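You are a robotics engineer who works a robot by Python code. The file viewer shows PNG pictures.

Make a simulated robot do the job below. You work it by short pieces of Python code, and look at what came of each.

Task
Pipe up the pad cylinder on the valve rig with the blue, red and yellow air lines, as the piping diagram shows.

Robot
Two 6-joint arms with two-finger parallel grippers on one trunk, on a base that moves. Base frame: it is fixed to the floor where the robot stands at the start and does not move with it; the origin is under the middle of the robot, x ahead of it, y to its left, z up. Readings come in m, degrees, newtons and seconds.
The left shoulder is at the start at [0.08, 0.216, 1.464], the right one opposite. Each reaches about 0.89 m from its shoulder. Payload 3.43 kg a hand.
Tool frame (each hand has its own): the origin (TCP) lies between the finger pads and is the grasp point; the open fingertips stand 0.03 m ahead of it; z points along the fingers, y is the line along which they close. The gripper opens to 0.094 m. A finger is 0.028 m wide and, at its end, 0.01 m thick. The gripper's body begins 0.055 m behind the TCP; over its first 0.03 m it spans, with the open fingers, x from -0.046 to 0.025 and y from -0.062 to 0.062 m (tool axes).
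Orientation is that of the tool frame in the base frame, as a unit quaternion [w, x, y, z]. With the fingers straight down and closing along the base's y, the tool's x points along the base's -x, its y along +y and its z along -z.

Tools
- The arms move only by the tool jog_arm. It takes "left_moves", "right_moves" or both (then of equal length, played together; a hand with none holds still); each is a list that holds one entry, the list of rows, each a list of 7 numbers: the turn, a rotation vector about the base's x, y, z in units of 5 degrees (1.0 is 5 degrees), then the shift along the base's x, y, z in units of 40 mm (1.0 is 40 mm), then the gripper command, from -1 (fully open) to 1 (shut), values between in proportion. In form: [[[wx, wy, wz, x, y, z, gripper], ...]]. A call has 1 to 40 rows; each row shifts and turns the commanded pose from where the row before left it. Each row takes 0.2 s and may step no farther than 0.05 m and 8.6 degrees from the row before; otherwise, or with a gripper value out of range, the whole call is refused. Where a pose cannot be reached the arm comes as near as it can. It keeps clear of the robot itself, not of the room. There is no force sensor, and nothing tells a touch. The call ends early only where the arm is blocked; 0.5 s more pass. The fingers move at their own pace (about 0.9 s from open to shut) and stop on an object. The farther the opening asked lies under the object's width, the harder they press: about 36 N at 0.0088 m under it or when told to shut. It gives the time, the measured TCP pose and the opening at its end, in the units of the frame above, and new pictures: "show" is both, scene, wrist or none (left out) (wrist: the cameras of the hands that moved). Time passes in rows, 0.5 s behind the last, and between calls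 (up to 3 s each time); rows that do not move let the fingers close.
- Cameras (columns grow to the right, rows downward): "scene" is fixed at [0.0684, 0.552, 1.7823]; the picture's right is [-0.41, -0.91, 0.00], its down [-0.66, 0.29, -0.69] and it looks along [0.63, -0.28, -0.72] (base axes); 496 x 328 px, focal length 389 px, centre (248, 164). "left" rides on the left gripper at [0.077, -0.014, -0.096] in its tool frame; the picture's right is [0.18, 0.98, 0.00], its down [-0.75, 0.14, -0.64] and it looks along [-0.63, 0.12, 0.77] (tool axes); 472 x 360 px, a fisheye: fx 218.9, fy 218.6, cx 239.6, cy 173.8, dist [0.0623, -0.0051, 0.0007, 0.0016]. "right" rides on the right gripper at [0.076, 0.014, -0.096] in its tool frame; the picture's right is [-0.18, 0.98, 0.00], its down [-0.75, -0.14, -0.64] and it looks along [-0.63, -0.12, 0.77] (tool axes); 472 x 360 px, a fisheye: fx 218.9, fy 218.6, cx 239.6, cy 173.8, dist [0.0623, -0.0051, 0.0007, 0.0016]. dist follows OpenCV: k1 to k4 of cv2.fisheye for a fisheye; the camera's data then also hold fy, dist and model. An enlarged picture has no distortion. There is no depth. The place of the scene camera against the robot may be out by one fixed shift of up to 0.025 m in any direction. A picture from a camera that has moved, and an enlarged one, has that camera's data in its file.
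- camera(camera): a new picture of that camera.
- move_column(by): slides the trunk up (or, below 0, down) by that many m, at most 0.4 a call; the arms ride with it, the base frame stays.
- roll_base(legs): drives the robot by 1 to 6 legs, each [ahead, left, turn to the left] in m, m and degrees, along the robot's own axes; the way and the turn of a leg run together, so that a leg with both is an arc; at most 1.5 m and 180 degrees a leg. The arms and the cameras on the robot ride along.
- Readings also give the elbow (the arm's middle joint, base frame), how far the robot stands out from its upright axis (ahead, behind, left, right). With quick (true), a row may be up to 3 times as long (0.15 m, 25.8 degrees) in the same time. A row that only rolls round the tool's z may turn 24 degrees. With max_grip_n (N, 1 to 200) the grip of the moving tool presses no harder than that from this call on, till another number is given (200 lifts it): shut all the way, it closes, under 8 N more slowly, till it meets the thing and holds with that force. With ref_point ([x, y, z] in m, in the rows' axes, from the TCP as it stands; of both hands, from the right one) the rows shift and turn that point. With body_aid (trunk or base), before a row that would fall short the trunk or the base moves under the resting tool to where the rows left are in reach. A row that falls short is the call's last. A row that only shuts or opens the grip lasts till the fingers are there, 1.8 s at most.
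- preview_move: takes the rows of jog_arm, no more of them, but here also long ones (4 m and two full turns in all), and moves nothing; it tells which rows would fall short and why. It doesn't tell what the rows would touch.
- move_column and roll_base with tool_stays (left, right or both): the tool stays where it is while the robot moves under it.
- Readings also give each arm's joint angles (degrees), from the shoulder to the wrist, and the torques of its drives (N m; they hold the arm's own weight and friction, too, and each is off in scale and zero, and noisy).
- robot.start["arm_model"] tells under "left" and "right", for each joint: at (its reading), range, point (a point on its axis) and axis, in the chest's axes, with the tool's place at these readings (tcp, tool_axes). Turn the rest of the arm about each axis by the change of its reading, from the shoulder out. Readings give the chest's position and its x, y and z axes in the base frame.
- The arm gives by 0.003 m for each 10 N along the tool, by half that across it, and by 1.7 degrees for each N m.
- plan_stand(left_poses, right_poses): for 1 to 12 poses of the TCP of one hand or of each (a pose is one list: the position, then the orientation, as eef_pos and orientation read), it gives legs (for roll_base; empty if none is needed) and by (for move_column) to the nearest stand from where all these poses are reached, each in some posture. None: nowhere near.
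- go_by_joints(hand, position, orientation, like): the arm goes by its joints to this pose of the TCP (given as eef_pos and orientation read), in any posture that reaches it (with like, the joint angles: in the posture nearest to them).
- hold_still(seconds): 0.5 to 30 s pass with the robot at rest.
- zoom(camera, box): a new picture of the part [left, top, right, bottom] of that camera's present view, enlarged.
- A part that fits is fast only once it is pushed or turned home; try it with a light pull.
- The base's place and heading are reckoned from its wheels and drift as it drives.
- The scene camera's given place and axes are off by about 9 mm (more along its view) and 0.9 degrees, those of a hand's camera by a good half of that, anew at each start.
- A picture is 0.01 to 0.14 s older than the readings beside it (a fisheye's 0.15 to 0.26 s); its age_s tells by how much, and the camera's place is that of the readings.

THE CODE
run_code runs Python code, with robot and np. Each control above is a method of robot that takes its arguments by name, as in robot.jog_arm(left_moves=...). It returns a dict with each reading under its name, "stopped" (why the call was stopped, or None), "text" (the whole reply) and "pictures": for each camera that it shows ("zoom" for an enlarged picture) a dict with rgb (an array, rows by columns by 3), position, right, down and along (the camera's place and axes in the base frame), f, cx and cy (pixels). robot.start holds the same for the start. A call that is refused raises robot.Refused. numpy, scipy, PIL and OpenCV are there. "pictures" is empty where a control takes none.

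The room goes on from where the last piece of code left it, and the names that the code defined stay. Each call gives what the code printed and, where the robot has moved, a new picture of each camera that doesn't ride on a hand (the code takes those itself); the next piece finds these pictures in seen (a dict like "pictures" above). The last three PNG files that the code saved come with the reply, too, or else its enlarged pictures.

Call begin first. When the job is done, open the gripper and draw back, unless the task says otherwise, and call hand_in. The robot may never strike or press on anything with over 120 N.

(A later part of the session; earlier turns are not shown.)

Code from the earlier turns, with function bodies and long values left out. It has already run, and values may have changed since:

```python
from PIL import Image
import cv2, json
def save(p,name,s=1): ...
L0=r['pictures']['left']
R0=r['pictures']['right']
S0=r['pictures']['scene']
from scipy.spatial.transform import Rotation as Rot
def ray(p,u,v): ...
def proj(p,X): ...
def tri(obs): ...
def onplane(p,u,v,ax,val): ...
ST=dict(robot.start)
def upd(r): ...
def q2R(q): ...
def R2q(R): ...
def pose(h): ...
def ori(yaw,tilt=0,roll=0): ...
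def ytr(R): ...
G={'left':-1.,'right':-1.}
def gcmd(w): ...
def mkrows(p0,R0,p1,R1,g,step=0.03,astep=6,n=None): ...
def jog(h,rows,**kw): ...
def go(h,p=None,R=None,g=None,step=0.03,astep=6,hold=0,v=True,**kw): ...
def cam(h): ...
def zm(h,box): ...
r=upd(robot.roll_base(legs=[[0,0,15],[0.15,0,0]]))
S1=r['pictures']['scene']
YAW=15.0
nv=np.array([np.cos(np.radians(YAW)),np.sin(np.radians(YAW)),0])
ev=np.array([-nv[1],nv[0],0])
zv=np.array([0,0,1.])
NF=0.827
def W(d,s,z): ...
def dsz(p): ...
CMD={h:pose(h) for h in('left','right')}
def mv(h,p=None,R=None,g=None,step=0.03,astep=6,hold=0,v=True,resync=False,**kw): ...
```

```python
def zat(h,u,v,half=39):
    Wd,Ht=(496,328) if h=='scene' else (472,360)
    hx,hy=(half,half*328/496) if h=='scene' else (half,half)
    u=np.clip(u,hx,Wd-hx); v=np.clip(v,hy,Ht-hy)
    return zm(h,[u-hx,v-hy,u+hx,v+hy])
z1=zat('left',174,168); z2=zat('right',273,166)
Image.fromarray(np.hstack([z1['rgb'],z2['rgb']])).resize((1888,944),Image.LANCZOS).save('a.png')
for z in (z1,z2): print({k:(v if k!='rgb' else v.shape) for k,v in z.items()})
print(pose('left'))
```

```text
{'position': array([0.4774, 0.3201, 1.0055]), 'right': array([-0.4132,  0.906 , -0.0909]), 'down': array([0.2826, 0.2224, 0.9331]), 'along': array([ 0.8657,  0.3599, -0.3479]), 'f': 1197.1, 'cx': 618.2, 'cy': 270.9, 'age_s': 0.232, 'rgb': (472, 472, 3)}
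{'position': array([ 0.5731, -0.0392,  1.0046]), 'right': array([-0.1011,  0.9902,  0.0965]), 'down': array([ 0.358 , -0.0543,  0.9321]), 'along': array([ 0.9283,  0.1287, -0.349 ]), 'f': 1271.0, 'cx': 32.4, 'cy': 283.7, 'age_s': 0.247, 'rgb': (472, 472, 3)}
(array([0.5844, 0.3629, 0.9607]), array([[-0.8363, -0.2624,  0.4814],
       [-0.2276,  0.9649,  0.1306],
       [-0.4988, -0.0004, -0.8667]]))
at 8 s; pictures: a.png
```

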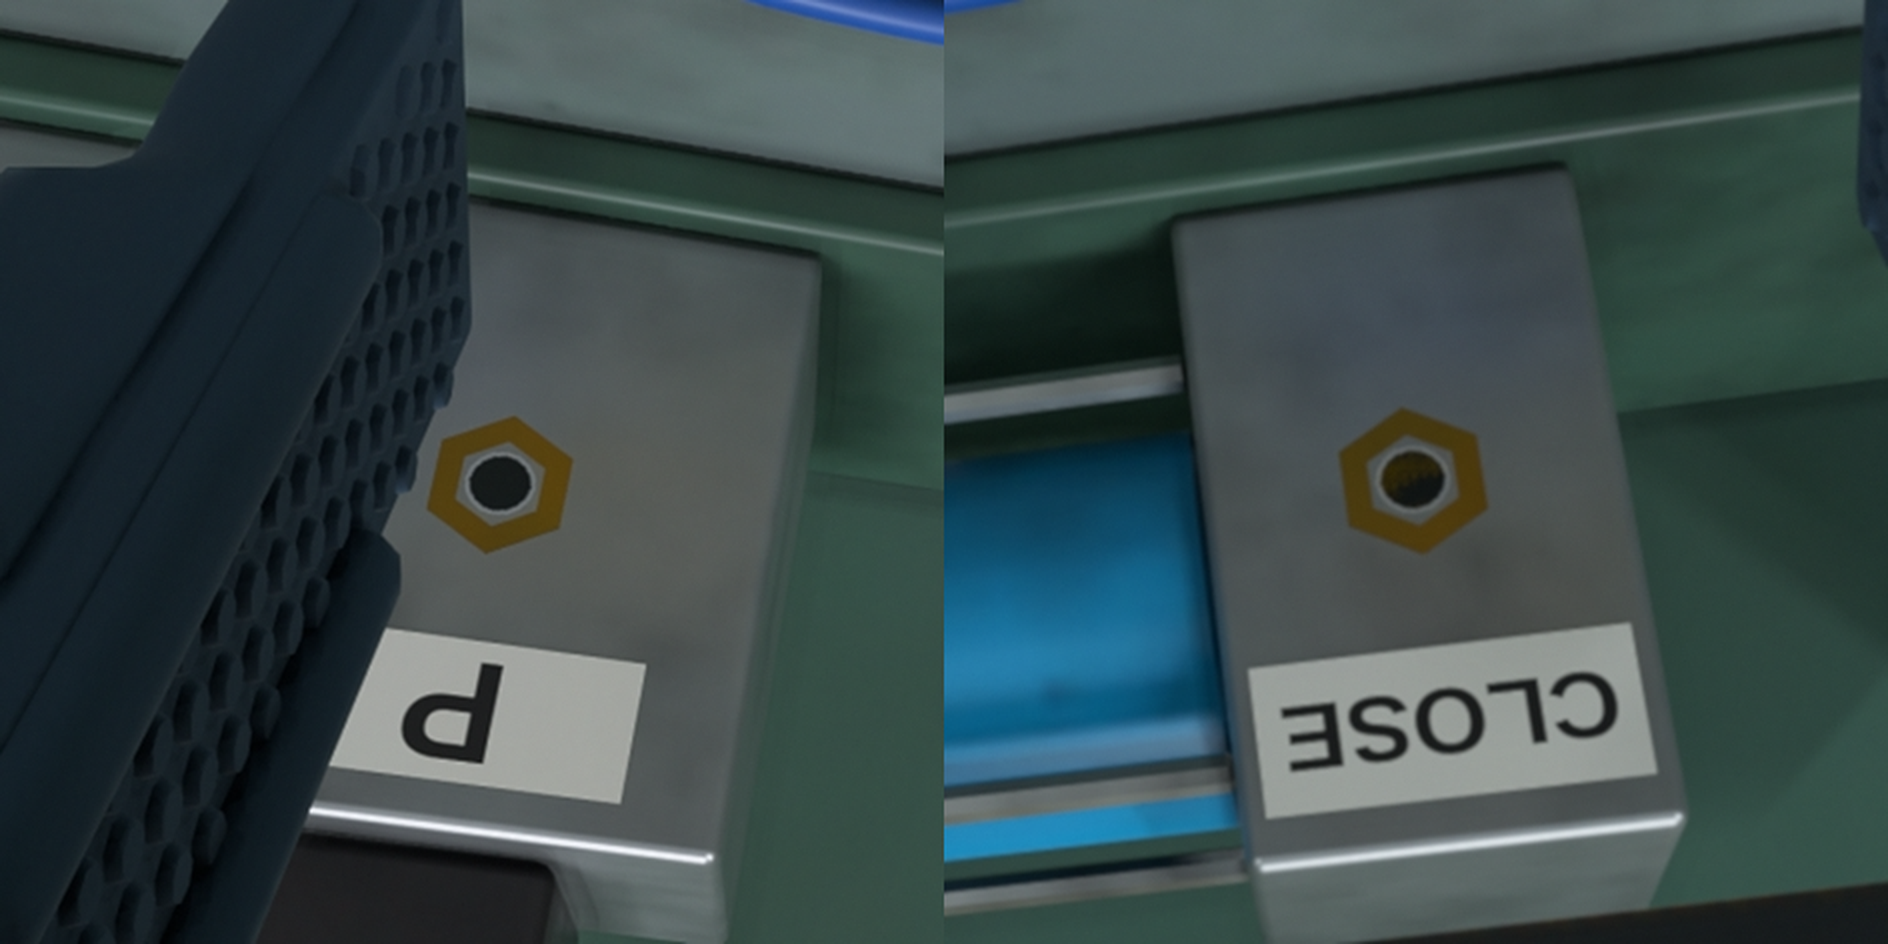

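```python
import time
PORT={'OUT':onplane(S0,301/2,466/2,2,0.897),'P':np.array([0.7674,0.3338,0.897]),'A':np.array([0.784,0.2711,0.897]),'B':np.array([0.7965,0.2075,0.897]),
 'CLOSE':onplane(S0,586/2,301/2,2,0.897),'OPEN':onplane(S0,671/2,251/2,2,0.897)}
for k,v in PORT.items(): print(k,dsz(v))
def findport(z,X,maxoff=0.02):
    rgb=z['rgb']; hsv=cv2.cvtColor(cv2.GaussianBlur(rgb,(3,3),0),cv2.COLOR_RGB2HSV)
    m=((hsv[...,0]>=12)&(hsv[...,0]<=30)&(hsv[...,1]>100)&(hsv[...,2]>30)).astype(np.uint8)
    cs,_=cv2.findContours(m,cv2.RETR_EXTERNAL,cv2.CHAIN_APPROX_NONE)
    pu=proj(z,X); dep=(X-z['position'])@z['along']; sc=z['f']/dep
    o=X-z['position']; dist=np.linalg.norm(o); ca=abs(o@nv)/dist
    Aexp=2.08e-4*ca*(z['f']/dist)**2/((dep/dist)**3)
    best=None
    for c in cs:
        A=cv2.contourArea(c)
        if A<0.7*Aexp or A>1.4*Aexp: continue
        if A<0.94*cv2.contourArea(cv2.convexHull(c)): continue
        M=cv2.moments(c); u,v=M['m10']/M['m00'],M['m01']/M['m00']
        x,y,w,h_=cv2.boundingRect(c)
        if x<=0 or y<=0 or x+w>=rgb.shape[1] or y+h_>=rgb.shape[0]: continue
        # point symmetry check
        f=np.zeros(m.shape,np.uint8); cv2.drawContours(f,[c],-1,1,-1)
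        f2=cv2.warpAffine(f,np.array([[-1,0,2*u],[0,-1,2*v]],float),f.shape[::-1],flags=cv2.INTER_NEAREST)
        sym=(f&f2).sum()/f.sum()
        off=np.hypot(u-pu[0],v-pu[1])/sc
        if off<maxoff and sym>0.94 and (best is None or off<best[2]): best=(u,v,off,A/Aexp,sym)
    return best
OBS=[]; VID=[0]
def lite(z): return {k:v for k,v in z.items() if k!='rgb'}
def observe(h,names=None):
    p=cam(h); VID[0]+=1; out=[]
    for k,X in PORT.items():
        if names and k not in names: continue
        u,v=proj(p,X)
        if h!='scene' and (np.hypot(u-240,v-174)>185 or v<20 or v>225): continue
        z=zat(h,u,v,39); b=findport(z,X)
        if b: OBS.append(dict(h=h,vid=VID[0],k=k,z=lite(z),u=b[0],v=b[1])); out.append((k,round(b[2]*1000,1),round(b[3],2)))
    print('  ',h,out)
t0=time.time()
observe('scene'); observe('left'); observe('right')
print(time.time()-t0)
```

```text
OUT [-0.0093  0.3444  0.897 ]
P [-0.0006  0.1238  0.897 ]
A [-0.0005  0.0589  0.897 ]
B [ 0.0039 -0.0057  0.897 ]
CLOSE [ 0.0014 -0.1759  0.897 ]
OPEN [ 0.004  -0.3781  0.897 ]
   scene [('OUT', np.float64(1.5), np.float64(0.99)), ('P', np.float64(2.5), np.float64(0.94)), ('A', np.float64(1.9), np.float64(0.97)), ('B', np.float64(3.0), np.float64(0.95)), ('CLOSE', np.float64(2.8), np.float64(0.91))]
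   left [('P', np.float64(11.7), np.float64(1.01)), ('B', np.float64(16.9), np.float64(0.96))]
   right [('A', np.float64(2.9), np.float64(0.96)), ('B', np.float64(3.5), np.float64(0.96)), ('CLOSE', np.float64(3.6), np.float64(1.04))]
16.63410711288452
at 8 s; pictures: 043_zoom.png, 044_zoom.png, 045_zoom.png
```

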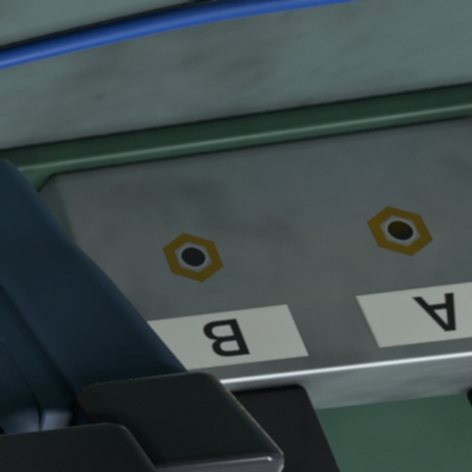

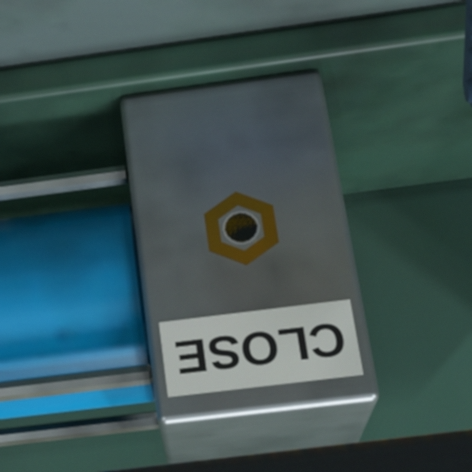

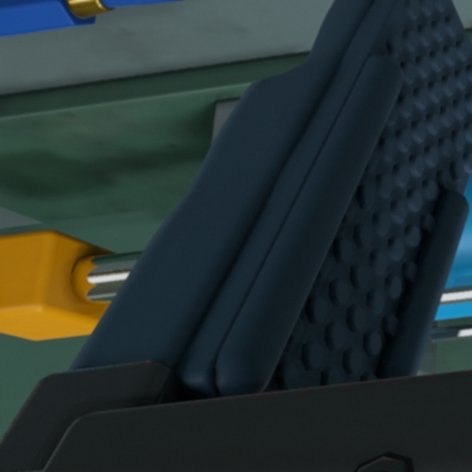

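```python
def blank(): Image.fromarray(np.zeros((8,8,3),np.uint8)).save('a.png')
mv('right',W(0.17,-0.38,0.96),ori(YAW,30)); observe('right'); observe('scene',['OPEN'])
views=[(0.17,0.34,0.96,0,30,0),(0.08,0.345,0.95,0,20,0),(0.09,0.26,0.95,40,22,0),(0.09,0.42,0.95,-40,22,0),(0.12,0.22,0.96,-45,30,0),(0.08,0.125,0.945,0,15,0),
 (0.20,0.10,1.02,0,35,0),(0.12,0.06,0.97,0,35,20),(0.12,0.06,0.97,0,35,-20),(0.09,0.0,0.95,35,22,0),(0.08,0.0,0.95,0,22,0),(0.12,-0.08,0.96,-25,28,0)]
for d,s,z,y,t,ro in views:
    mv('left',W(d,s,z),ori(YAW+y,t,ro),hold=2); observe('left')
mv('left',W(0.17,0.36,0.98),ori(YAW,30))
save(cam('left'),'a.png')
```

```text
right dsz [ 0.1681 -0.3784  0.9592] err mm [ 1.9  1.6 -0.8] ytr [14.9 30.1  0.2] open 0.094 J [26.9, 1.4, 0.0, 101.5, 13.6, -75.9, -26.8]
   right [('CLOSE', np.float64(6.2), np.float64(1.0)), ('OPEN', np.float64(10.0), np.float64(1.07))]
   scene []
left dsz [0.1688 0.3393 0.9598] err mm [ 1.2 -0.7 -0.2] ytr [15.2 29.9 -0. ] open 0.094 J [20.9, -1.0, 0.0, 104.3, 10.6, -75.2, -20.9]
   left [('OUT', np.float64(12.7), np.float64(1.04)), ('P', np.float64(16.5), np.float64(0.98))]
left dsz [0.0802 0.3445 0.9493] err mm [-0.2 -0.5 -0.7] ytr [15.2 19.9  0.4] open 0.094 J [15.8, 17.8, 0.0, 81.3, 5.1, -79.8, -15.8]
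   left [('OUT', np.float64(11.0), np.float64(1.06))]
left dsz [0.088  0.2603 0.9497] err mm [ 2.   0.3 -0.3] ytr [55.2 21.8  0.1] open 0.094 J [-0.6, 15.2, 0.0, 84.4, -14.1, -82.9, 40.4]
   left [('OUT', np.float64(11.0), np.float64(0.97))]
left dsz [0.0898 0.421  0.9496] err mm [ 0.2  1.  -0.4] ytr [-25.2  21.9  -0.1] open 0.094 J [29.3, 26.8, 0.0, 66.9, 20.5, -86.0, -69.5]
   left [('OUT', np.float64(8.9), np.float64(1.11))]
left dsz [0.1195 0.2201 0.9599] err mm [ 0.5  0.1 -0.1] ytr [-30.1  30.    0.1] open 0.094 J [10.4, 9.0, 0.0, 92.4, 24.3, -83.8, -54.4]
   left [('P', np.float64(11.1), np.float64(1.06)), ('A', np.float64(11.2), np.float64(1.08)), ('B', np.float64(14.2), np.float64(1.06))]
left dsz [0.0791 0.1254 0.9435] err mm [ 0.9  0.4 -1.5] ytr [15.3 14.8 -0.1] open 0.094 J [-11.1, 19.3, 0.0, 79.0, -2.8, -83.6, 11.2]
   left [('OUT', np.float64(9.0), np.float64(1.01)), ('P', np.float64(10.3), np.float64(1.05)), ('B', np.float64(14.2), np.float64(1.0))]
left dsz [0.1989 0.1005 1.0213] err mm [1.1 0.5 1.3] ytr [14.8 35.   0. ] open 0.094 J [-22.3, -6.4, 0.0, 119.3, -12.6, -80.2, 20.6]
   left [('OUT', np.float64(11.1), np.float64(1.0)), ('P', np.float64(11.4), np.float64(1.03)), ('A', np.float64(11.6), np.float64(1.01)), ('CLOSE', np.float64(13.9), np.float64(1.0))]
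left dsz [0.1196 0.0599 0.9698] err mm [ 0.4 -0.1 -0.2] ytr [15.  34.6 19.8] open 0.094 J [-30.6, 10.1, 0.0, 89.2, -32.9, -77.5, 25.3]
   left [('OUT', np.float64(10.7), np.float64(1.0)), ('P', np.float64(11.5), np.float64(1.01)), ('A', np.float64(11.7), np.float64(1.02))]
left dsz [0.1193 0.0601 0.97  ] err mm [0.7 0.1 0. ] ytr [ 15.3  34.9 -20.2] open 0.094 J [-15.3, 2.7, 0.0, 98.3, 7.8, -62.1, 20.7]
   left [('A', np.float64(9.8), np.float64(1.02)), ('B', np.float64(12.7), np.float64(1.02)), ('CLOSE', np.float64(13.7), np.float64(1.02))]
left dsz [0.0897 0.0008 0.9488] err mm [ 0.3  0.8 -1.2] ytr [50.2 22.  -0.3] open 0.094 J [-30.4, 26.5, 0.0, 67.0, -20.0, -84.3, 65.9]
   left [('P', np.float64(8.0), np.float64(0.98)), ('A', np.float64(8.5), np.float64(1.0))]
left dsz [ 0.0791 -0.0009  0.9485] err mm [ 0.9 -0.9 -1.5] ytr [15.1 21.9  0. ] open 0.094 J [-26.3, 22.3, 0.0, 73.8, -9.8, -76.5, 26.9]
   left [('A', np.float64(9.0), np.float64(1.04)), ('B', np.float64(10.5), np.float64(1.03)), ('CLOSE', np.float64(9.7), np.float64(1.04))]
left dsz [ 0.1185 -0.0807  0.9608] err mm [ 1.5 -0.7  0.8] ytr [-9.9 28.  -0. ] open 0.094 J [-33.3, 17.9, 0.0, 80.8, -4.0, -70.9, 8.5]
   left [('A', np.float64(7.6), np.float64(1.04)), ('B', np.float64(8.6), np.float64(0.98)), ('CLOSE', np.float64(7.8), np.float64(1.09)), ('OPEN', np.float64(8.9), np.float64(1.04))]
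left dsz [0.1685 0.3606 0.9793] err mm [ 1.5  0.6 -0.7] ytr [15.  29.7  0.3] open 0.094 J [23.9, 0.7, 0.0, 105.9, 11.6, -79.1, -23.4]
at 37 s; pictures: scene, a.png
```

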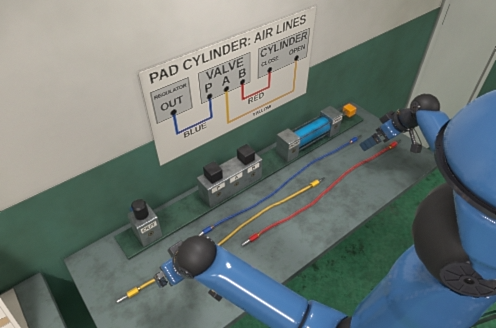

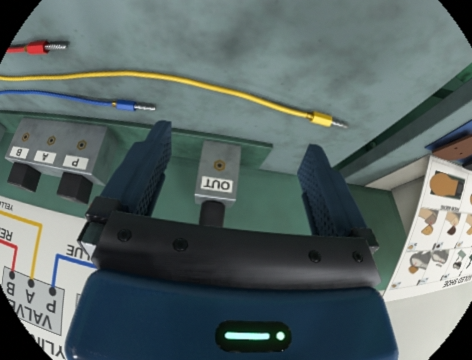

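```python
VCMD={}
lv=sorted({o['vid'] for o in OBS if o['h']=='left'}); print(lv)
VCMD[lv[0]]=(W(0.17,0.20,0.96),ori(YAW,30))
for vid,(d,s,z,y,t,ro) in zip(lv[1:],views): VCMD[vid]=(W(d,s,z),ori(YAW+y,t,ro))
rv_=sorted({o['vid'] for o in OBS if o['h']=='right'}); print(rv_)
VCMD[rv_[0]]=(W(0.17,-0.20,0.96),ori(YAW,30)); VCMD[rv_[1]]=(W(0.17,-0.38,0.96),ori(YAW,30))
viewsR=[(0.08,-0.378,0.95,0,20,0),(0.09,-0.29,0.95,-40,22,0),(0.09,-0.45,0.95,40,22,0),(0.12,-0.28,0.96,45,30,0),(0.08,-0.176,0.945,0,15,0),
 (0.20,-0.10,1.02,0,35,0),(0.12,-0.03,0.97,0,35,-20),(0.12,-0.03,0.97,0,35,20),(0.09,0.06,0.95,-35,22,0),(0.08,0.06,0.95,0,22,0),(0.12,0.08,0.96,25,28,0),(0.08,-0.005,0.945,0,15,0)]
for d,s,z,y,t,ro in viewsR:
    mv('right',W(d,s,z),ori(YAW+y,t,ro),hold=2); observe('right'); VCMD[VID[0]]=CMD['right']
mv('right',W(0.17,-0.30,0.98),ori(YAW,30))
save(cam('right'),'a.png')
```

```text
[2, 6, 7, 8, 9, 10, 11, 12, 13, 14, 15, 16, 17]
[3, 4]
right dsz [ 0.0775 -0.3771  0.948 ] err mm [ 2.5  0.9 -2. ] ytr [15.  20.  -0.2] open 0.094 J [19.8, 19.6, 0.0, 78.0, 6.6, -78.8, -19.9]
   right [('OPEN', np.float64(9.0), np.float64(1.1))]
right dsz [ 0.087  -0.2893  0.9492] err mm [ 3.   0.7 -0.8] ytr [-25.1  22.1   0.1] open 0.094 J [3.1, 15.3, 0.0, 84.1, -13.3, -81.7, 36.9]
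   right [('OPEN', np.float64(7.5), np.float64(1.06))]
right dsz [ 0.086  -0.4497  0.9506] err mm [4.  0.3 0.6] ytr [55.  21.8  0.1] open 0.094 J [32.2, 30.1, 0.0, 61.5, 20.8, -85.0, -72.6]
   right [('OPEN', np.float64(8.9), np.float64(0.99))]
right dsz [ 0.1184 -0.2781  0.9582] err mm [ 1.6  1.9 -1.8] ytr [59.9 29.9 -0.1] open 0.094 J [18.3, 11.4, 0.0, 89.0, 26.4, -86.3, -61.7]
   right [('B', np.float64(4.6), np.float64(0.88)), ('CLOSE', np.float64(5.8), np.float64(0.99)), ('OPEN', np.float64(10.7), np.float64(0.99))]
right dsz [ 0.0758 -0.1743  0.9453] err mm [4.2 1.7 0.3] ytr [14.9 15.1 -0.1] open 0.094 J [-5.0, 18.3, 0.0, 80.5, -1.5, -83.8, 5.2]
   right [('B', np.float64(2.1), np.float64(0.97)), ('CLOSE', np.float64(5.0), np.float64(1.06)), ('OPEN', np.float64(8.2), np.float64(1.03))]
right dsz [ 0.1982 -0.0976  1.0211] err mm [1.8 2.4 1.1] ytr [14.9 35.1 -0.1] open 0.094 J [-22.7, -6.2, 0.0, 119.2, -13.1, -80.4, 21.2]
   right [('P', np.float64(3.6), np.float64(0.94)), ('A', np.float64(5.0), np.float64(1.0)), ('CLOSE', np.float64(7.6), np.float64(1.05)), ('OPEN', np.float64(9.6), np.float64(1.0))]
right dsz [ 0.119 -0.03   0.971] err mm [1. 0. 1.] ytr [ 15.   35.4 -19.9] open 0.094 J [-34.0, 12.6, 0.0, 86.0, -34.5, -78.3, 28.6]
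   right [('P', np.float64(3.4), np.float64(0.98)), ('B', np.float64(2.0), np.float64(1.03)), ('CLOSE', np.float64(3.4), np.float64(1.08)), ('OPEN', np.float64(6.7), np.float64(0.99))]
right dsz [ 0.1161 -0.0282  0.9703] err mm [3.9 1.8 0.3] ytr [14.8 34.9 20.2] open 0.094 J [-19.6, 4.6, 0.0, 96.1, 4.7, -61.3, 25.5]
   right [('P', np.float64(4.1), np.float64(0.99)), ('A', np.float64(5.7), np.float64(1.02)), ('B', np.float64(6.4), np.float64(1.02))]
right dsz [0.0876 0.0622 0.9501] err mm [2.4 2.2 0.1] ytr [-20.   21.8  -0.1] open 0.094 J [-35.7, 33.9, 0.0, 54.9, -20.9, -81.9, 72.4]
   right [('P', np.float64(7.7), np.float64(1.11)), ('A', np.float64(6.8), np.float64(1.11)), ('B', np.float64(8.3), np.float64(1.07)), ('CLOSE', np.float64(6.0), np.float64(0.98))]
right dsz [0.0776 0.0603 0.9502] err mm [2.4 0.3 0.2] ytr [14.9 21.9  0.2] open 0.094 J [-31.9, 27.9, 0.0, 64.9, -11.8, -74.3, 33.4]
   right [('A', np.float64(6.3), np.float64(1.05)), ('B', np.float64(7.7), np.float64(1.03)), ('CLOSE', np.float64(8.5), np.float64(1.01))]
right dsz [0.1179 0.0824 0.958 ] err mm [ 2.1  2.4 -2. ] ytr [39.8 27.7 -0.1] open 0.094 J [-33.2, 18.4, 0.0, 79.9, -4.2, -70.9, 8.8]
   right [('P', np.float64(3.0), np.float64(1.0)), ('A', np.float64(5.1), np.float64(0.99))]
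right dsz [ 0.0771 -0.0026  0.9434] err mm [ 2.9  2.4 -1.6] ytr [14.7 15.3 -0.1] open 0.094 J [-24.5, 26.0, 0.0, 68.3, -6.5, -80.6, 25.2]
   right [('B', np.float64(5.4), np.float64(1.05)), ('CLOSE', np.float64(7.1), np.float64(1.07))]
right dsz [ 0.1684 -0.296   0.9792] err mm [ 1.6  4.  -0.8] ytr [15.1 29.8 -0.1] open 0.094 J [14.1, -2.3, 0.0, 109.4, 7.1, -78.1, -13.8]
at 63 s; pictures: scene, a.png
```

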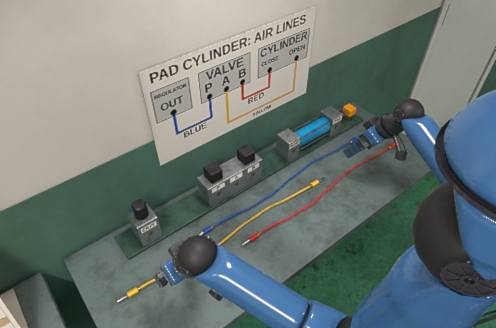

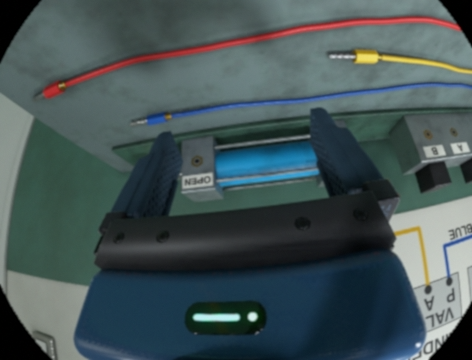

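```python
from scipy.optimize import least_squares
def camR(z):
    M=np.array([z['right'],z['down'],z['along']]).T; U,_,Vt=np.linalg.svd(M); return U@Vt
R0t=np.diag([-1.,1,-1])
NOM={'left':(np.array([0.0765,-0.0145,-0.0965]),R0t.T@camR(L0)),'right':(np.array([0.0765,0.0145,-0.0965]),R0t.T@camR(R0))}
names=list(PORT)
def bundle(mode,sp=0.0005,sr=0.1):
    vids=sorted({o['vid'] for o in OBS if o['h']!='scene'})
    obs=[o for o in OBS if o['h']!='scene']
    def unpack(x):
        X=x[:18].reshape(6,3); dl={'left':x[18:24],'right':x[24:30]}; off={'left':np.zeros(3),'right':x[30:33]}
        dv=x[33:].reshape(-1,6); return X,dl,off,dv
    def res(x):
        X,dl,off,dv=unpack(x); r=[]
        for o in obs:
            h=o['h']; z=o['z']; i=vids.index(o['vid'])
            if mode=='meas':
                Rc=camR(z); pc=z['position']; Rt=Rc@NOM[h][1].T; pt=pc-Rt@NOM[h][0]
            else:
                pt,Rt=VCMD[o['vid']]
            pt=pt+off[h]+dv[i,:3]; Rt=Rot.from_rotvec(dv[i,3:]).as_matrix()@Rt
            pc=pt+Rt@(NOM[h][0]+dl[h][:3]); Rc=Rt@NOM[h][1]@Rot.from_rotvec(dl[h][3:]).as_matrix()
            c=Rc.T@(X[names.index(o['k'])]-pc)
            d=np.array([(o['u']-z['cx'])/z['f'],(o['v']-z['cy'])/z['f'],1]); d/=np.linalg.norm(d); c/=np.linalg.norm(c)
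            r+=list((c-d)/0.0005)
        r+=list((dv[:,:3]/sp).ravel())+list((dv[:,3:]/np.radians(sr)).ravel())
        for h in dl: r+=list(dl[h][:3]/0.005)+list(dl[h][3:]/0.01)
        r+=list(off['right']/(0.003 if mode=='cmd' else 0.001))
        return np.array(r)
    x0=np.concatenate([np.array([PORT[k] for k in names]).ravel(),np.zeros(15+6*len(vids))])
    s=least_squares(res,x0,x_scale=0.001)
    X,dl,off,dv=unpack(s.x)
    print(mode,'cost',s.cost*2,'nobs',len(obs),'pix rms',np.sqrt(np.mean(s.fun[:3*len(obs)]**2)*1.5)*0.5,'mrad; dv rms mm',dv[:,:3].std(0)*1000,'deg',np.degrees(dv[:,3:].std(0)))
    cov=np.linalg.inv(s.jac.T@s.jac); sd=np.sqrt(np.diag(cov))
    for i,k in enumerate(names): print(k,dsz(X[i]),sd[3*i:3*i+3]*1000)
    for h in dl: print(h,dl[h][:3]*1000,np.degrees(dl[h][3:]))
    print('sd',sd[18:21]*1000,np.degrees(sd[21:24]),'off',off['right']*1000)
    return X,dl,off,dv,s
Bm=bundle('meas',0.0007,0.15); Bc=bundle('cmd',0.0004,0.1)
```

```text
meas cost 93.174937985341 nobs 68 pix rms 0.19118331985682885 mrad; dv rms mm [0.3845 0.4695 0.6201] deg [0.1046 0.0622 0.0789]
OUT [-0.0101  0.3513  0.9017] [0.6794 0.8037 1.1366]
P [-0.0053  0.1269  0.9012] [0.5874 0.6861 1.0184]
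A [-0.0036  0.0619  0.9013] [0.5805 0.6958 1.0055]
B [-0.002  -0.0032  0.9012] [0.619  0.7013 1.0043]
CLOSE [ 0.0025 -0.1734  0.9011] [0.6754 0.7438 1.0345]
OPEN [ 0.0086 -0.3726  0.9013] [0.873  0.7927 1.1216]
left [ 5.1981 -0.1586 -2.7551] [ 0.2387 -0.4893  0.26  ]
right [-1.2765 -0.9052 -5.6493] [-0.6291 -0.0219 -0.4096]
sd [0.8345 0.7914 0.9608] [0.1541 0.0984 0.0765] off [-0.4627 -0.6855 -0.5415]
cmd cost 288.6600432820393 nobs 68 pix rms 0.29263298330452664 mrad; dv rms mm [0.4958 0.4594 0.6263] deg [0.0862 0.1121 0.1176]
OUT [-0.0104  0.3517  0.9016] [0.4526 0.5767 0.8741]
P [-0.0053  0.127   0.9016] [0.4273 0.5214 0.7958]
A [-0.0036  0.0619  0.9019] [0.4304 0.5306 0.79  ]
B [-0.0019 -0.0029  0.902 ] [0.4779 0.5335 0.7951]
CLOSE [ 0.0018 -0.173   0.9019] [0.5328 0.5616 0.8206]
OPEN [ 0.0074 -0.3721  0.9022] [0.6747 0.5981 0.8723]
left [ 4.0861  0.0686 -2.3071] [ 0.3218 -0.3814  0.178 ]
right [ 0.3376 -3.149  -3.5079] [-0.7195  0.1228 -0.4389]
sd [0.6125 0.5967 0.7119] [0.1166 0.0735 0.0511] off [1.9218 3.2503 1.669 ]
at 63 s; pictures: none, as the robot has not moved
```

```python
X,DL,OFF,_,_=Bm
# line fit
A_=np.polyfit(X@ev,X@nv,1); YAW=15-np.degrees(np.arctan(A_[0])); print(YAW)
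nv=np.array([np.cos(np.radians(YAW)),np.sin(np.radians(YAW)),0]); ev=np.array([-nv[1],nv[0],0])
NF=float(np.mean(X@nv))
for i,k in enumerate(names): PORT[k]=X[i].copy(); print(k,dsz(X[i]))
EXT={h:(NOM[h][0]+DL[h][:3],NOM[h][1]@Rot.from_rotvec(DL[h][3:]).as_matrix()) for h in NOM}
def tcp_of(z,h):
    Rt=camR(z)@NOM[h][1].T; return z['position']-Rt@NOM[h][0]+OFF[h],Rt
def withpose(z,pc,Rc):
    z=dict(z); z['position']=pc; z['right'],z['down'],z['along']=Rc.T; return z
def cor(z,h):
    pt,Rt=tcp_of(z,h); z2=withpose(z,pt+Rt@EXT[h][0],Rt@EXT[h][1]); z2['tcp']=(pt,Rt); z2['h']=h; return z2
def intool(z):
    return withpose(z,EXT[z['h']][0],EXT[z['h']][1])
def look(h,X,half=39):
    p=cam(h)
    if h=='scene':
        u,v=proj(corS(p),X); return corS(zat(h,u,v,half))
    u,v=proj(cor(p,h),X); return cor(zat(h,u,v,half),h)
SC=[np.zeros(3),np.eye(3)]
def corS(z): return withpose(z,z['position']+SC[0],SC[1]@camR(z))
so=[o for o in OBS if o['h']=='scene']
def fitscene(extra=[]):
    pts=[(o['z'],o['u'],o['v'],PORT[o['k']]) for o in so]+extra
    def res(x):
        r=[]
        for z,u,v,Xp in pts:
            z2=withpose(z,z['position']+x[:3],Rot.from_rotvec(x[3:]).as_matrix()@camR(z))
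            o,d=ray(z2,u,v); w=Xp-o; r+=list((w-(w@d)*d)/0.0005)
        return np.array(r+list(x[:3]/0.015)+list(x[3:]/0.015))
    s=least_squares(res,np.zeros(6),x_scale=0.001); print('scene',s.x[:3]*1000,np.degrees(s.x[3:]),s.cost*2)
    SC[0]=s.x[:3];SC[1]=Rot.from_rotvec(s.x[3:]).as_matrix()
fitscene()
def show(zs,name='a.png',s=2,marks=None):
    ims=[]
    for i,z in enumerate(zs):
        im=np.array(Image.fromarray(z['rgb']).resize((z['rgb'].shape[1]*s,z['rgb'].shape[0]*s),Image.LANCZOS))
        for Xm in (marks or []):
            u,v=proj(z,Xm); 
            if abs(u)<1e4 and abs(v)<1e4: cv2.drawMarker(im,(int(round((u+.5)*s-.5)),int(round((v+.5)*s-.5))),(255,0,255),cv2.MARKER_CROSS,11,1)
        ims.append(im)
    H=max(i.shape[0] for i in ims)
    Image.fromarray(np.hstack([np.pad(i,((0,H-i.shape[0]),(0,0),(0,0))) for i in ims])).save(name)
bL=onplane(corS(S0),414/2,461/2,2,0.862); print(dsz(bL))
mv('left',bL+0.09*zv-0.03*ev,ori(YAW+90,10),hold=2)
za=look('left',bL+0.01*ev,45); save(cam('left'),'b.png',2)
mv('left',bL+0.09*zv-0.05*nv,ori(YAW,15),hold=2)
zb=look('left',bL+0.01*ev,45)
show([za,zb])
zs=look('scene',bL,41); show([zs],'c.png')
```

```text
13.518580180297699
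OUT [0.0006 0.3729 0.9017]
P [-0.0003  0.1484  0.9012]
A [-0.0003  0.0834  0.9013]
B [-0.0004  0.0183  0.9012]
CLOSE [-0.0003 -0.152   0.9011]
OPEN [ 0.0006 -0.3513  0.9013]
scene [-4.5798 11.6851  6.3692] [-0.1123 -0.1797 -0.2289] 1.688821347374159
[0.0613 0.2346 0.862 ]
left dsz [0.0593 0.2043 0.9501] err mm [ 2.  -0.3 -1.9] ytr [103.8  10.    0.3] open 0.094 J [-7.1, 33.1, 0.0, 58.5, -10.0, -92.8, 95.2]
left dsz [0.1101 0.2348 0.9493] err mm [ 1.2  0.2 -2.7] ytr [13.4 14.7  0.1] open 0.094 J [0.1, 14.0, 0.0, 87.5, 0.4, -86.9, -1.8]
at 71 s; pictures: scene, b.png, a.png, c.png
```

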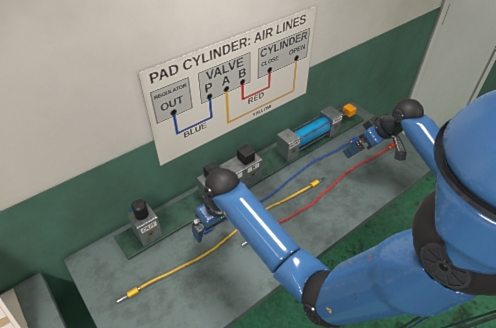

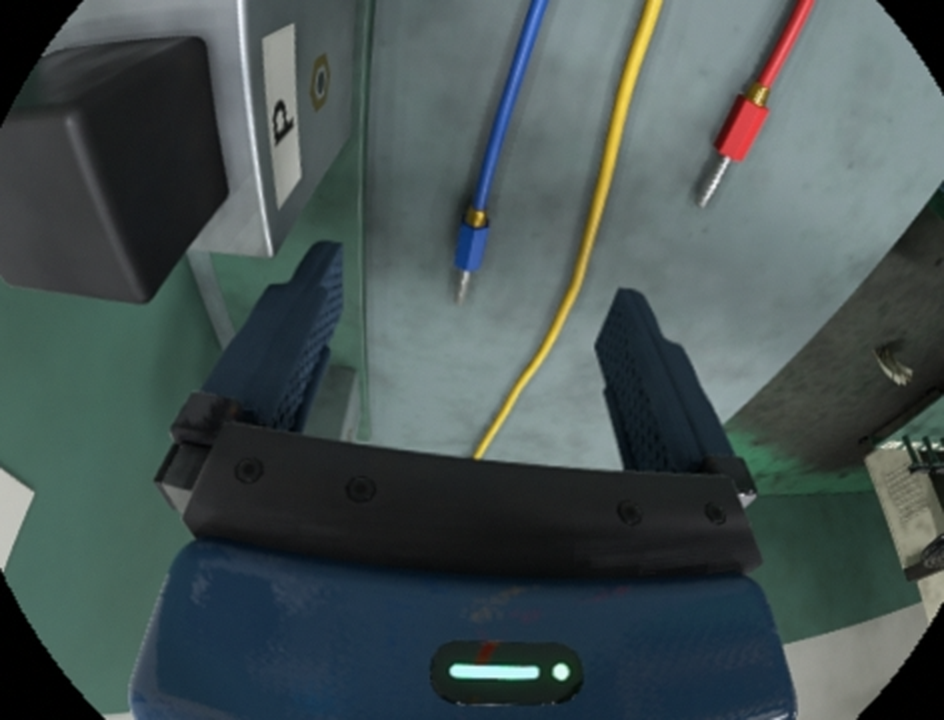

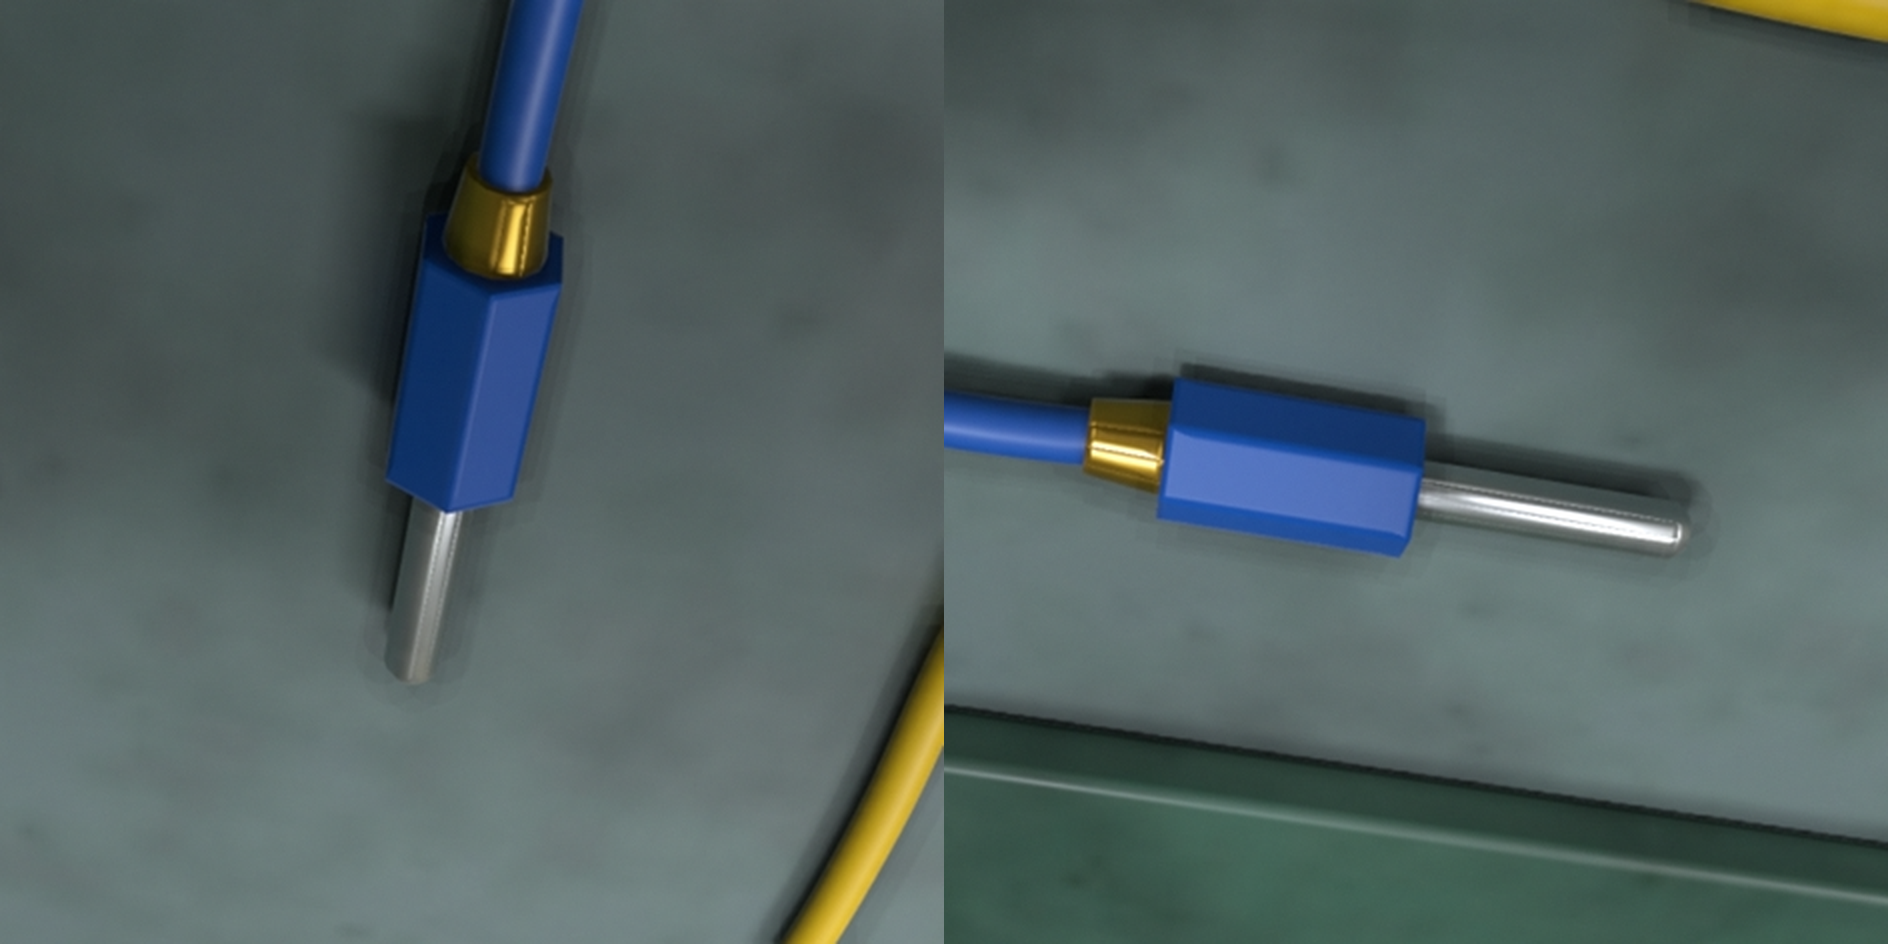

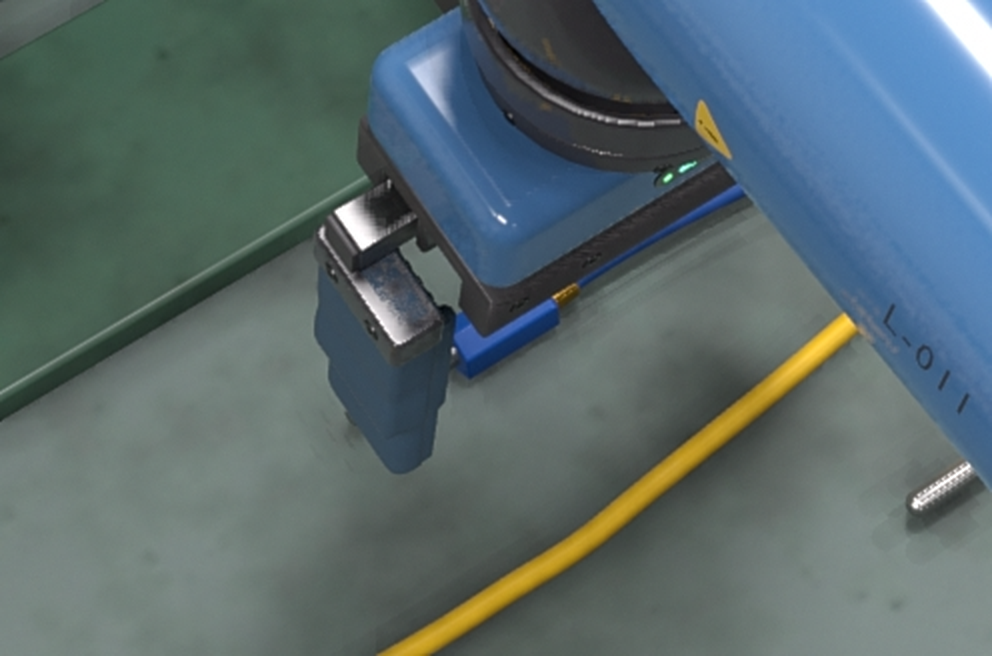

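```python
def P2(z,u,v,off=0): return (z,(u-off+.5)/2-.5,(v+.5)/2-.5)
pts={}
for k,a,b in [('topR',(492,295),(1161,497)),('topF',(449,511),(1410,538)),('nearR',(560,283),(1170,425)),('nearF',(514,497),(1421,466)),('farR',(425,256),(1158,519)),('farF',(387,480),(1399,556)),('lowR',(563,238),(1176,379))]:
    Xp,e=tri([P2(za,*a),P2(zb,*b,944)]); pts[k]=Xp; print(k,dsz(Xp),e*1000)
zc=(pts['nearR'][2]+pts['lowR'][2])/2
print('axis z',zc,'len',np.linalg.norm(pts['topR']-pts['topF']),'AF',np.linalg.norm(pts['nearR']-pts['farR']))
tip=onplane(*P2(zb,1690,530,944),2,zc); print('tip',dsz(tip), np.linalg.norm((tip-pts['topF'])[:2]))
a=onplane(*P2(zb,1550,481,944),2,zc);b=onplane(*P2(zb,1541,539,944),2,zc); print(np.linalg.norm(a-b), 58/2/zb['f']*((a-zb['position'])@zb['along']))
mv('left',W(0.16,0.25,0.99),ori(YAW,35),hold=2)
z1=look('left',PORT['P']+0.04*zv,70); z2=look('left',PORT['OUT']+0.04*zv,70); show([z1,z2])
s1=look('scene',PORT['P']+0.03*zv,45); s2=look('scene',PORT['OUT']+0.03*zv,45); show([s1,s2],'b.png')
```

```text
topR [0.0587 0.2195 0.8651] [0.3031 0.3031]
topF [0.0586 0.245  0.8653] [0.2454 0.2454]
nearR [0.0649 0.2195 0.8614] [0.3543 0.3543]
nearF [0.0651 0.2448 0.8617] [0.3189 0.3189]
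farR [0.0522 0.2193 0.8615] [0.09 0.09]
farF [0.0523 0.245  0.8618] [0.4089 0.4089]
lowR [0.065  0.2193 0.8545] [0.2208 0.2208]
axis z 0.8579690596182641 len 0.02546997296067574 AF 0.01276493963643775
tip [0.0592 0.2745 0.858 ] 0.029482177070190737
0.008286239220297123 0.005972521239303489
left dsz [0.1577 0.2508 0.9889] err mm [ 2.3  0.8 -1.1] ytr [13.4 34.7  0.1] open 0.094 J [3.5, -3.5, 0.0, 110.6, 3.0, -72.5, -5.2]
at 73 s; pictures: scene, a.png, b.png
```

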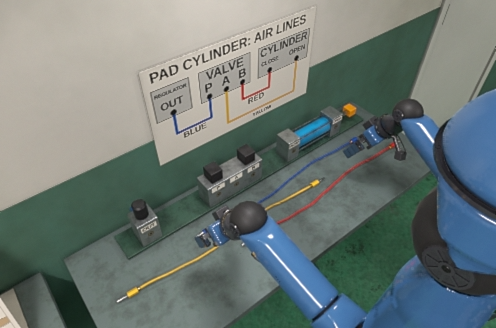

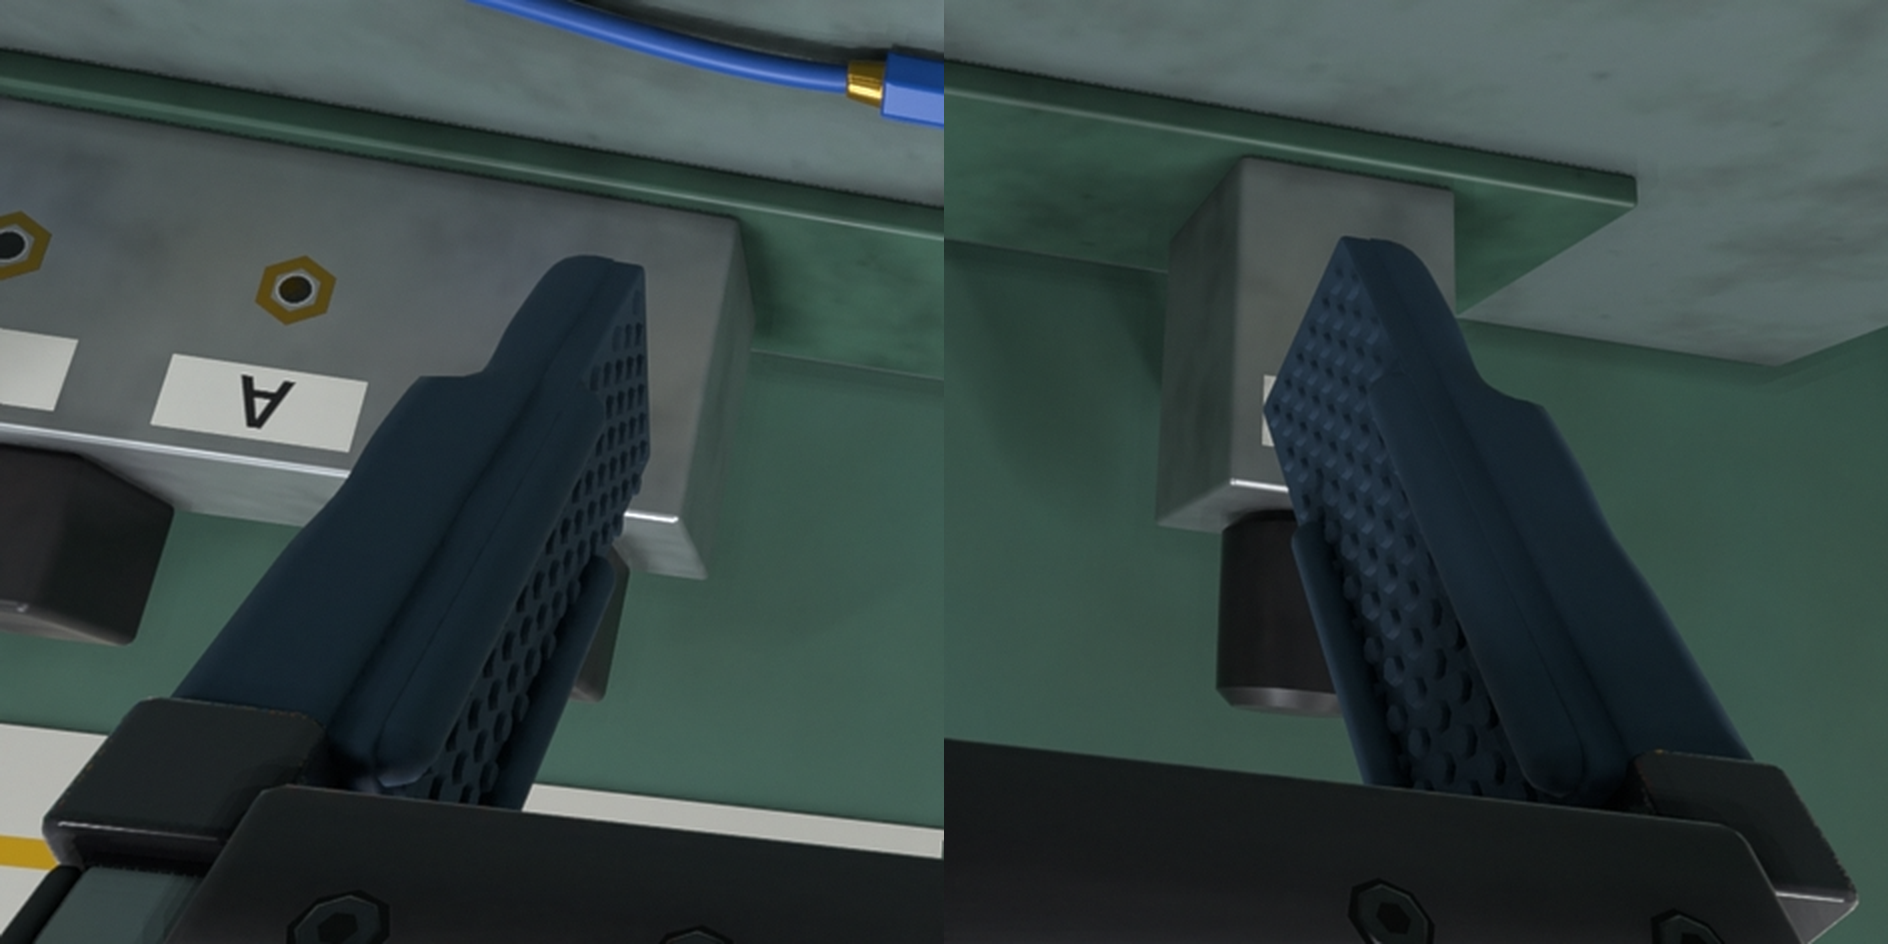

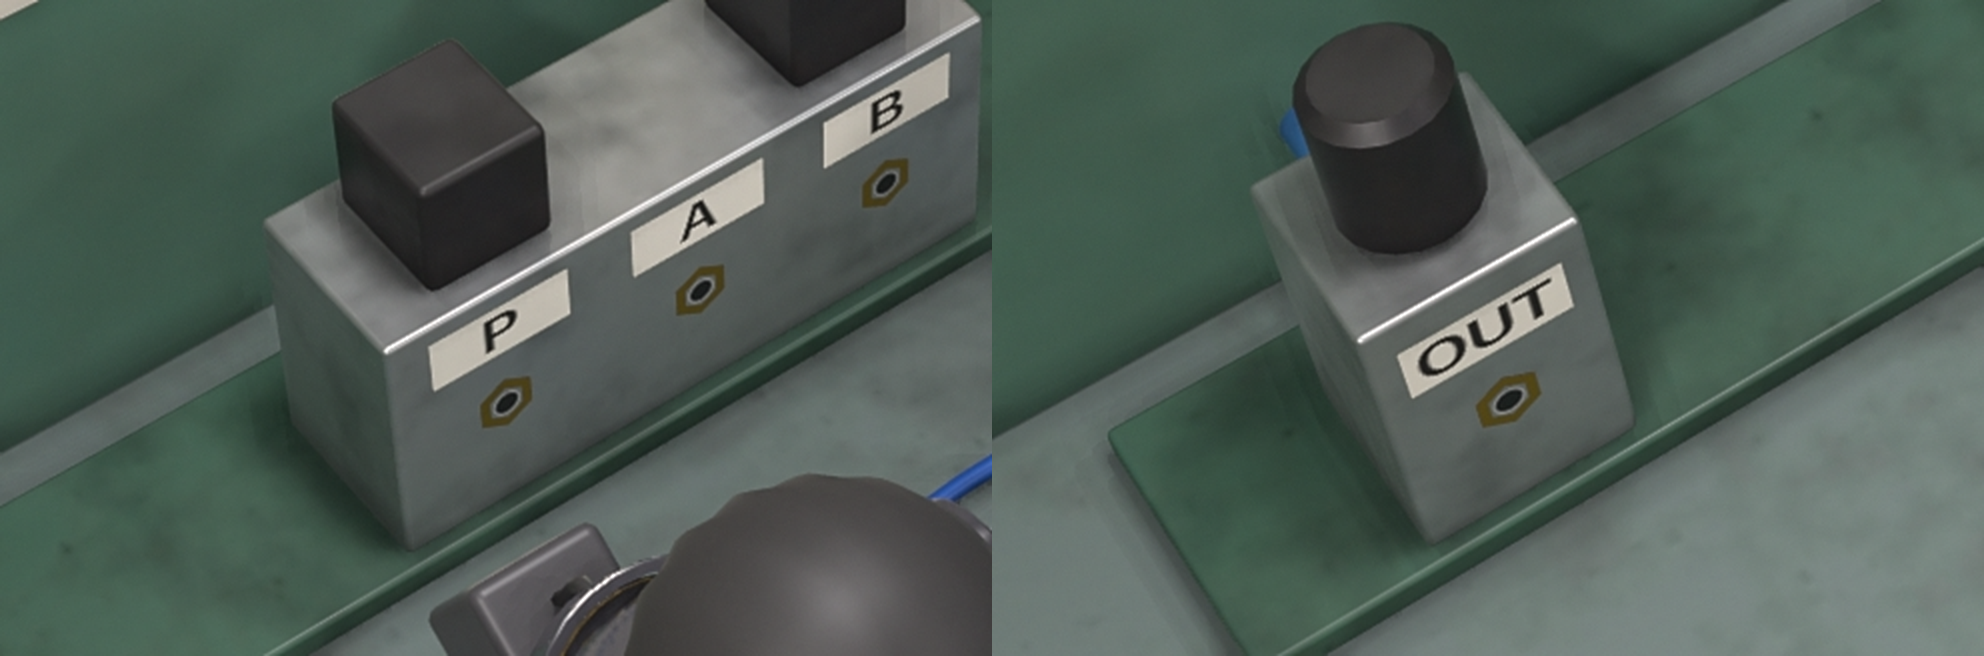

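```python
def ond(z,u,v,d):
    o,dd=ray(z,u,v); return o+dd*((NF-d)-o@nv)/(dd@nv)
print('valve top',dsz(ond(*P2(s1,387,353),0)),dsz(ond(*P2(z1,680,521),0)),'bottom',dsz(ond(*P2(s1,412,550),0)))
zt=ond(*P2(s1,387,353),0)[2]
cb=onplane(*P2(s1,432,291),2,zt); print('coil base',dsz(cb),'top',dsz(ond(*P2(s1,422,195),dsz(cb)[0])), dsz(onplane(*P2(s1,550,226),2,zt)))
print('reg top',dsz(ond(*P2(s2,1360,342,992),0)))
zt2=ond(*P2(s2,1360,342,992),0)[2]
kb=onplane(*P2(s2,1450,240,992),2,zt2); print('knob base',dsz(kb),'top',dsz(ond(*P2(s2,1370,72,992),-0.03)))
print('plate',dsz(onplane(*P2(z2,1636,178,944),2,0.851)))
for nm,uv in dict(bl=(128,516),br=(706,203),fr=(876,310),f1=(810,382),f2=(470,640),l2=(190,655)).items(): print(nm,dsz(onplane(*P2(corS(S0),*uv),2,0.851)))
for nm,uv in dict(bR=(706,280),yL=(265,584),yR=(629,366),rL=(508,474),rR=(786,291)).items(): print(nm,dsz(onplane(*P2(corS(S0),*uv),2,0.86)))
# side view of the right gripper from the left camera
mv('right',W(0.17,-0.05,0.96),ori(YAW,0),g=gcmd(0.013),hold=2)
mv('left',W(0.17,0.17,0.98),ori(YAW-90,45),hold=2)
zq=look('left',CMD['right'][0]+0.05*zv,85); show([zq],'a.png')
save(cam('right'),'b.png',2)
```

```text
valve top [0.     0.1825 0.9463] [0.     0.1817 0.945 ] bottom [0.     0.1817 0.8634]
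coil base [-0.0104  0.1615  0.9463] top [-0.0104  0.1616  0.9835] [-0.0102  0.124   0.9463]
reg top [-0.      0.4018  0.9512]
knob base [-0.0136  0.3712  0.9512] top [-0.03    0.373   1.0013]
plate [0.0021 0.4523 0.851 ]
bl [-0.1108  0.5882  0.851 ]
br [-0.1029 -0.5698  0.851 ]
fr [ 0.2817 -0.5689  0.851 ]
f1 [ 0.3119 -0.344   0.851 ]
f2 [0.3111 0.3216 0.851 ]
l2 [0.1205 0.5961 0.851 ]
bR [ 0.0562 -0.3874  0.86  ]
yL [0.0985 0.4855 0.86  ]
yR [ 0.1179 -0.1361  0.86  ]
rL [0.1584 0.1417 0.86  ]
rR [ 0.1611 -0.476   0.86  ]
right dsz [ 0.1704 -0.048   0.9614] err mm [-0.4  2.   1.4] ytr [13.6  0.1 -0.4] open 0.0132 J [-19.6, 15.8, 0.0, 88.2, -0.3, -104.0, 21.1]
left dsz [0.1687 0.1713 0.9789] err mm [ 1.3  1.3 -1.1] ytr [-76.2  44.5  -0. ] open 0.094 J [10.4, 14.3, 0.0, 83.0, 44.8, -103.4, -93.3]
at 79 s; pictures: scene, a.png, b.png
```

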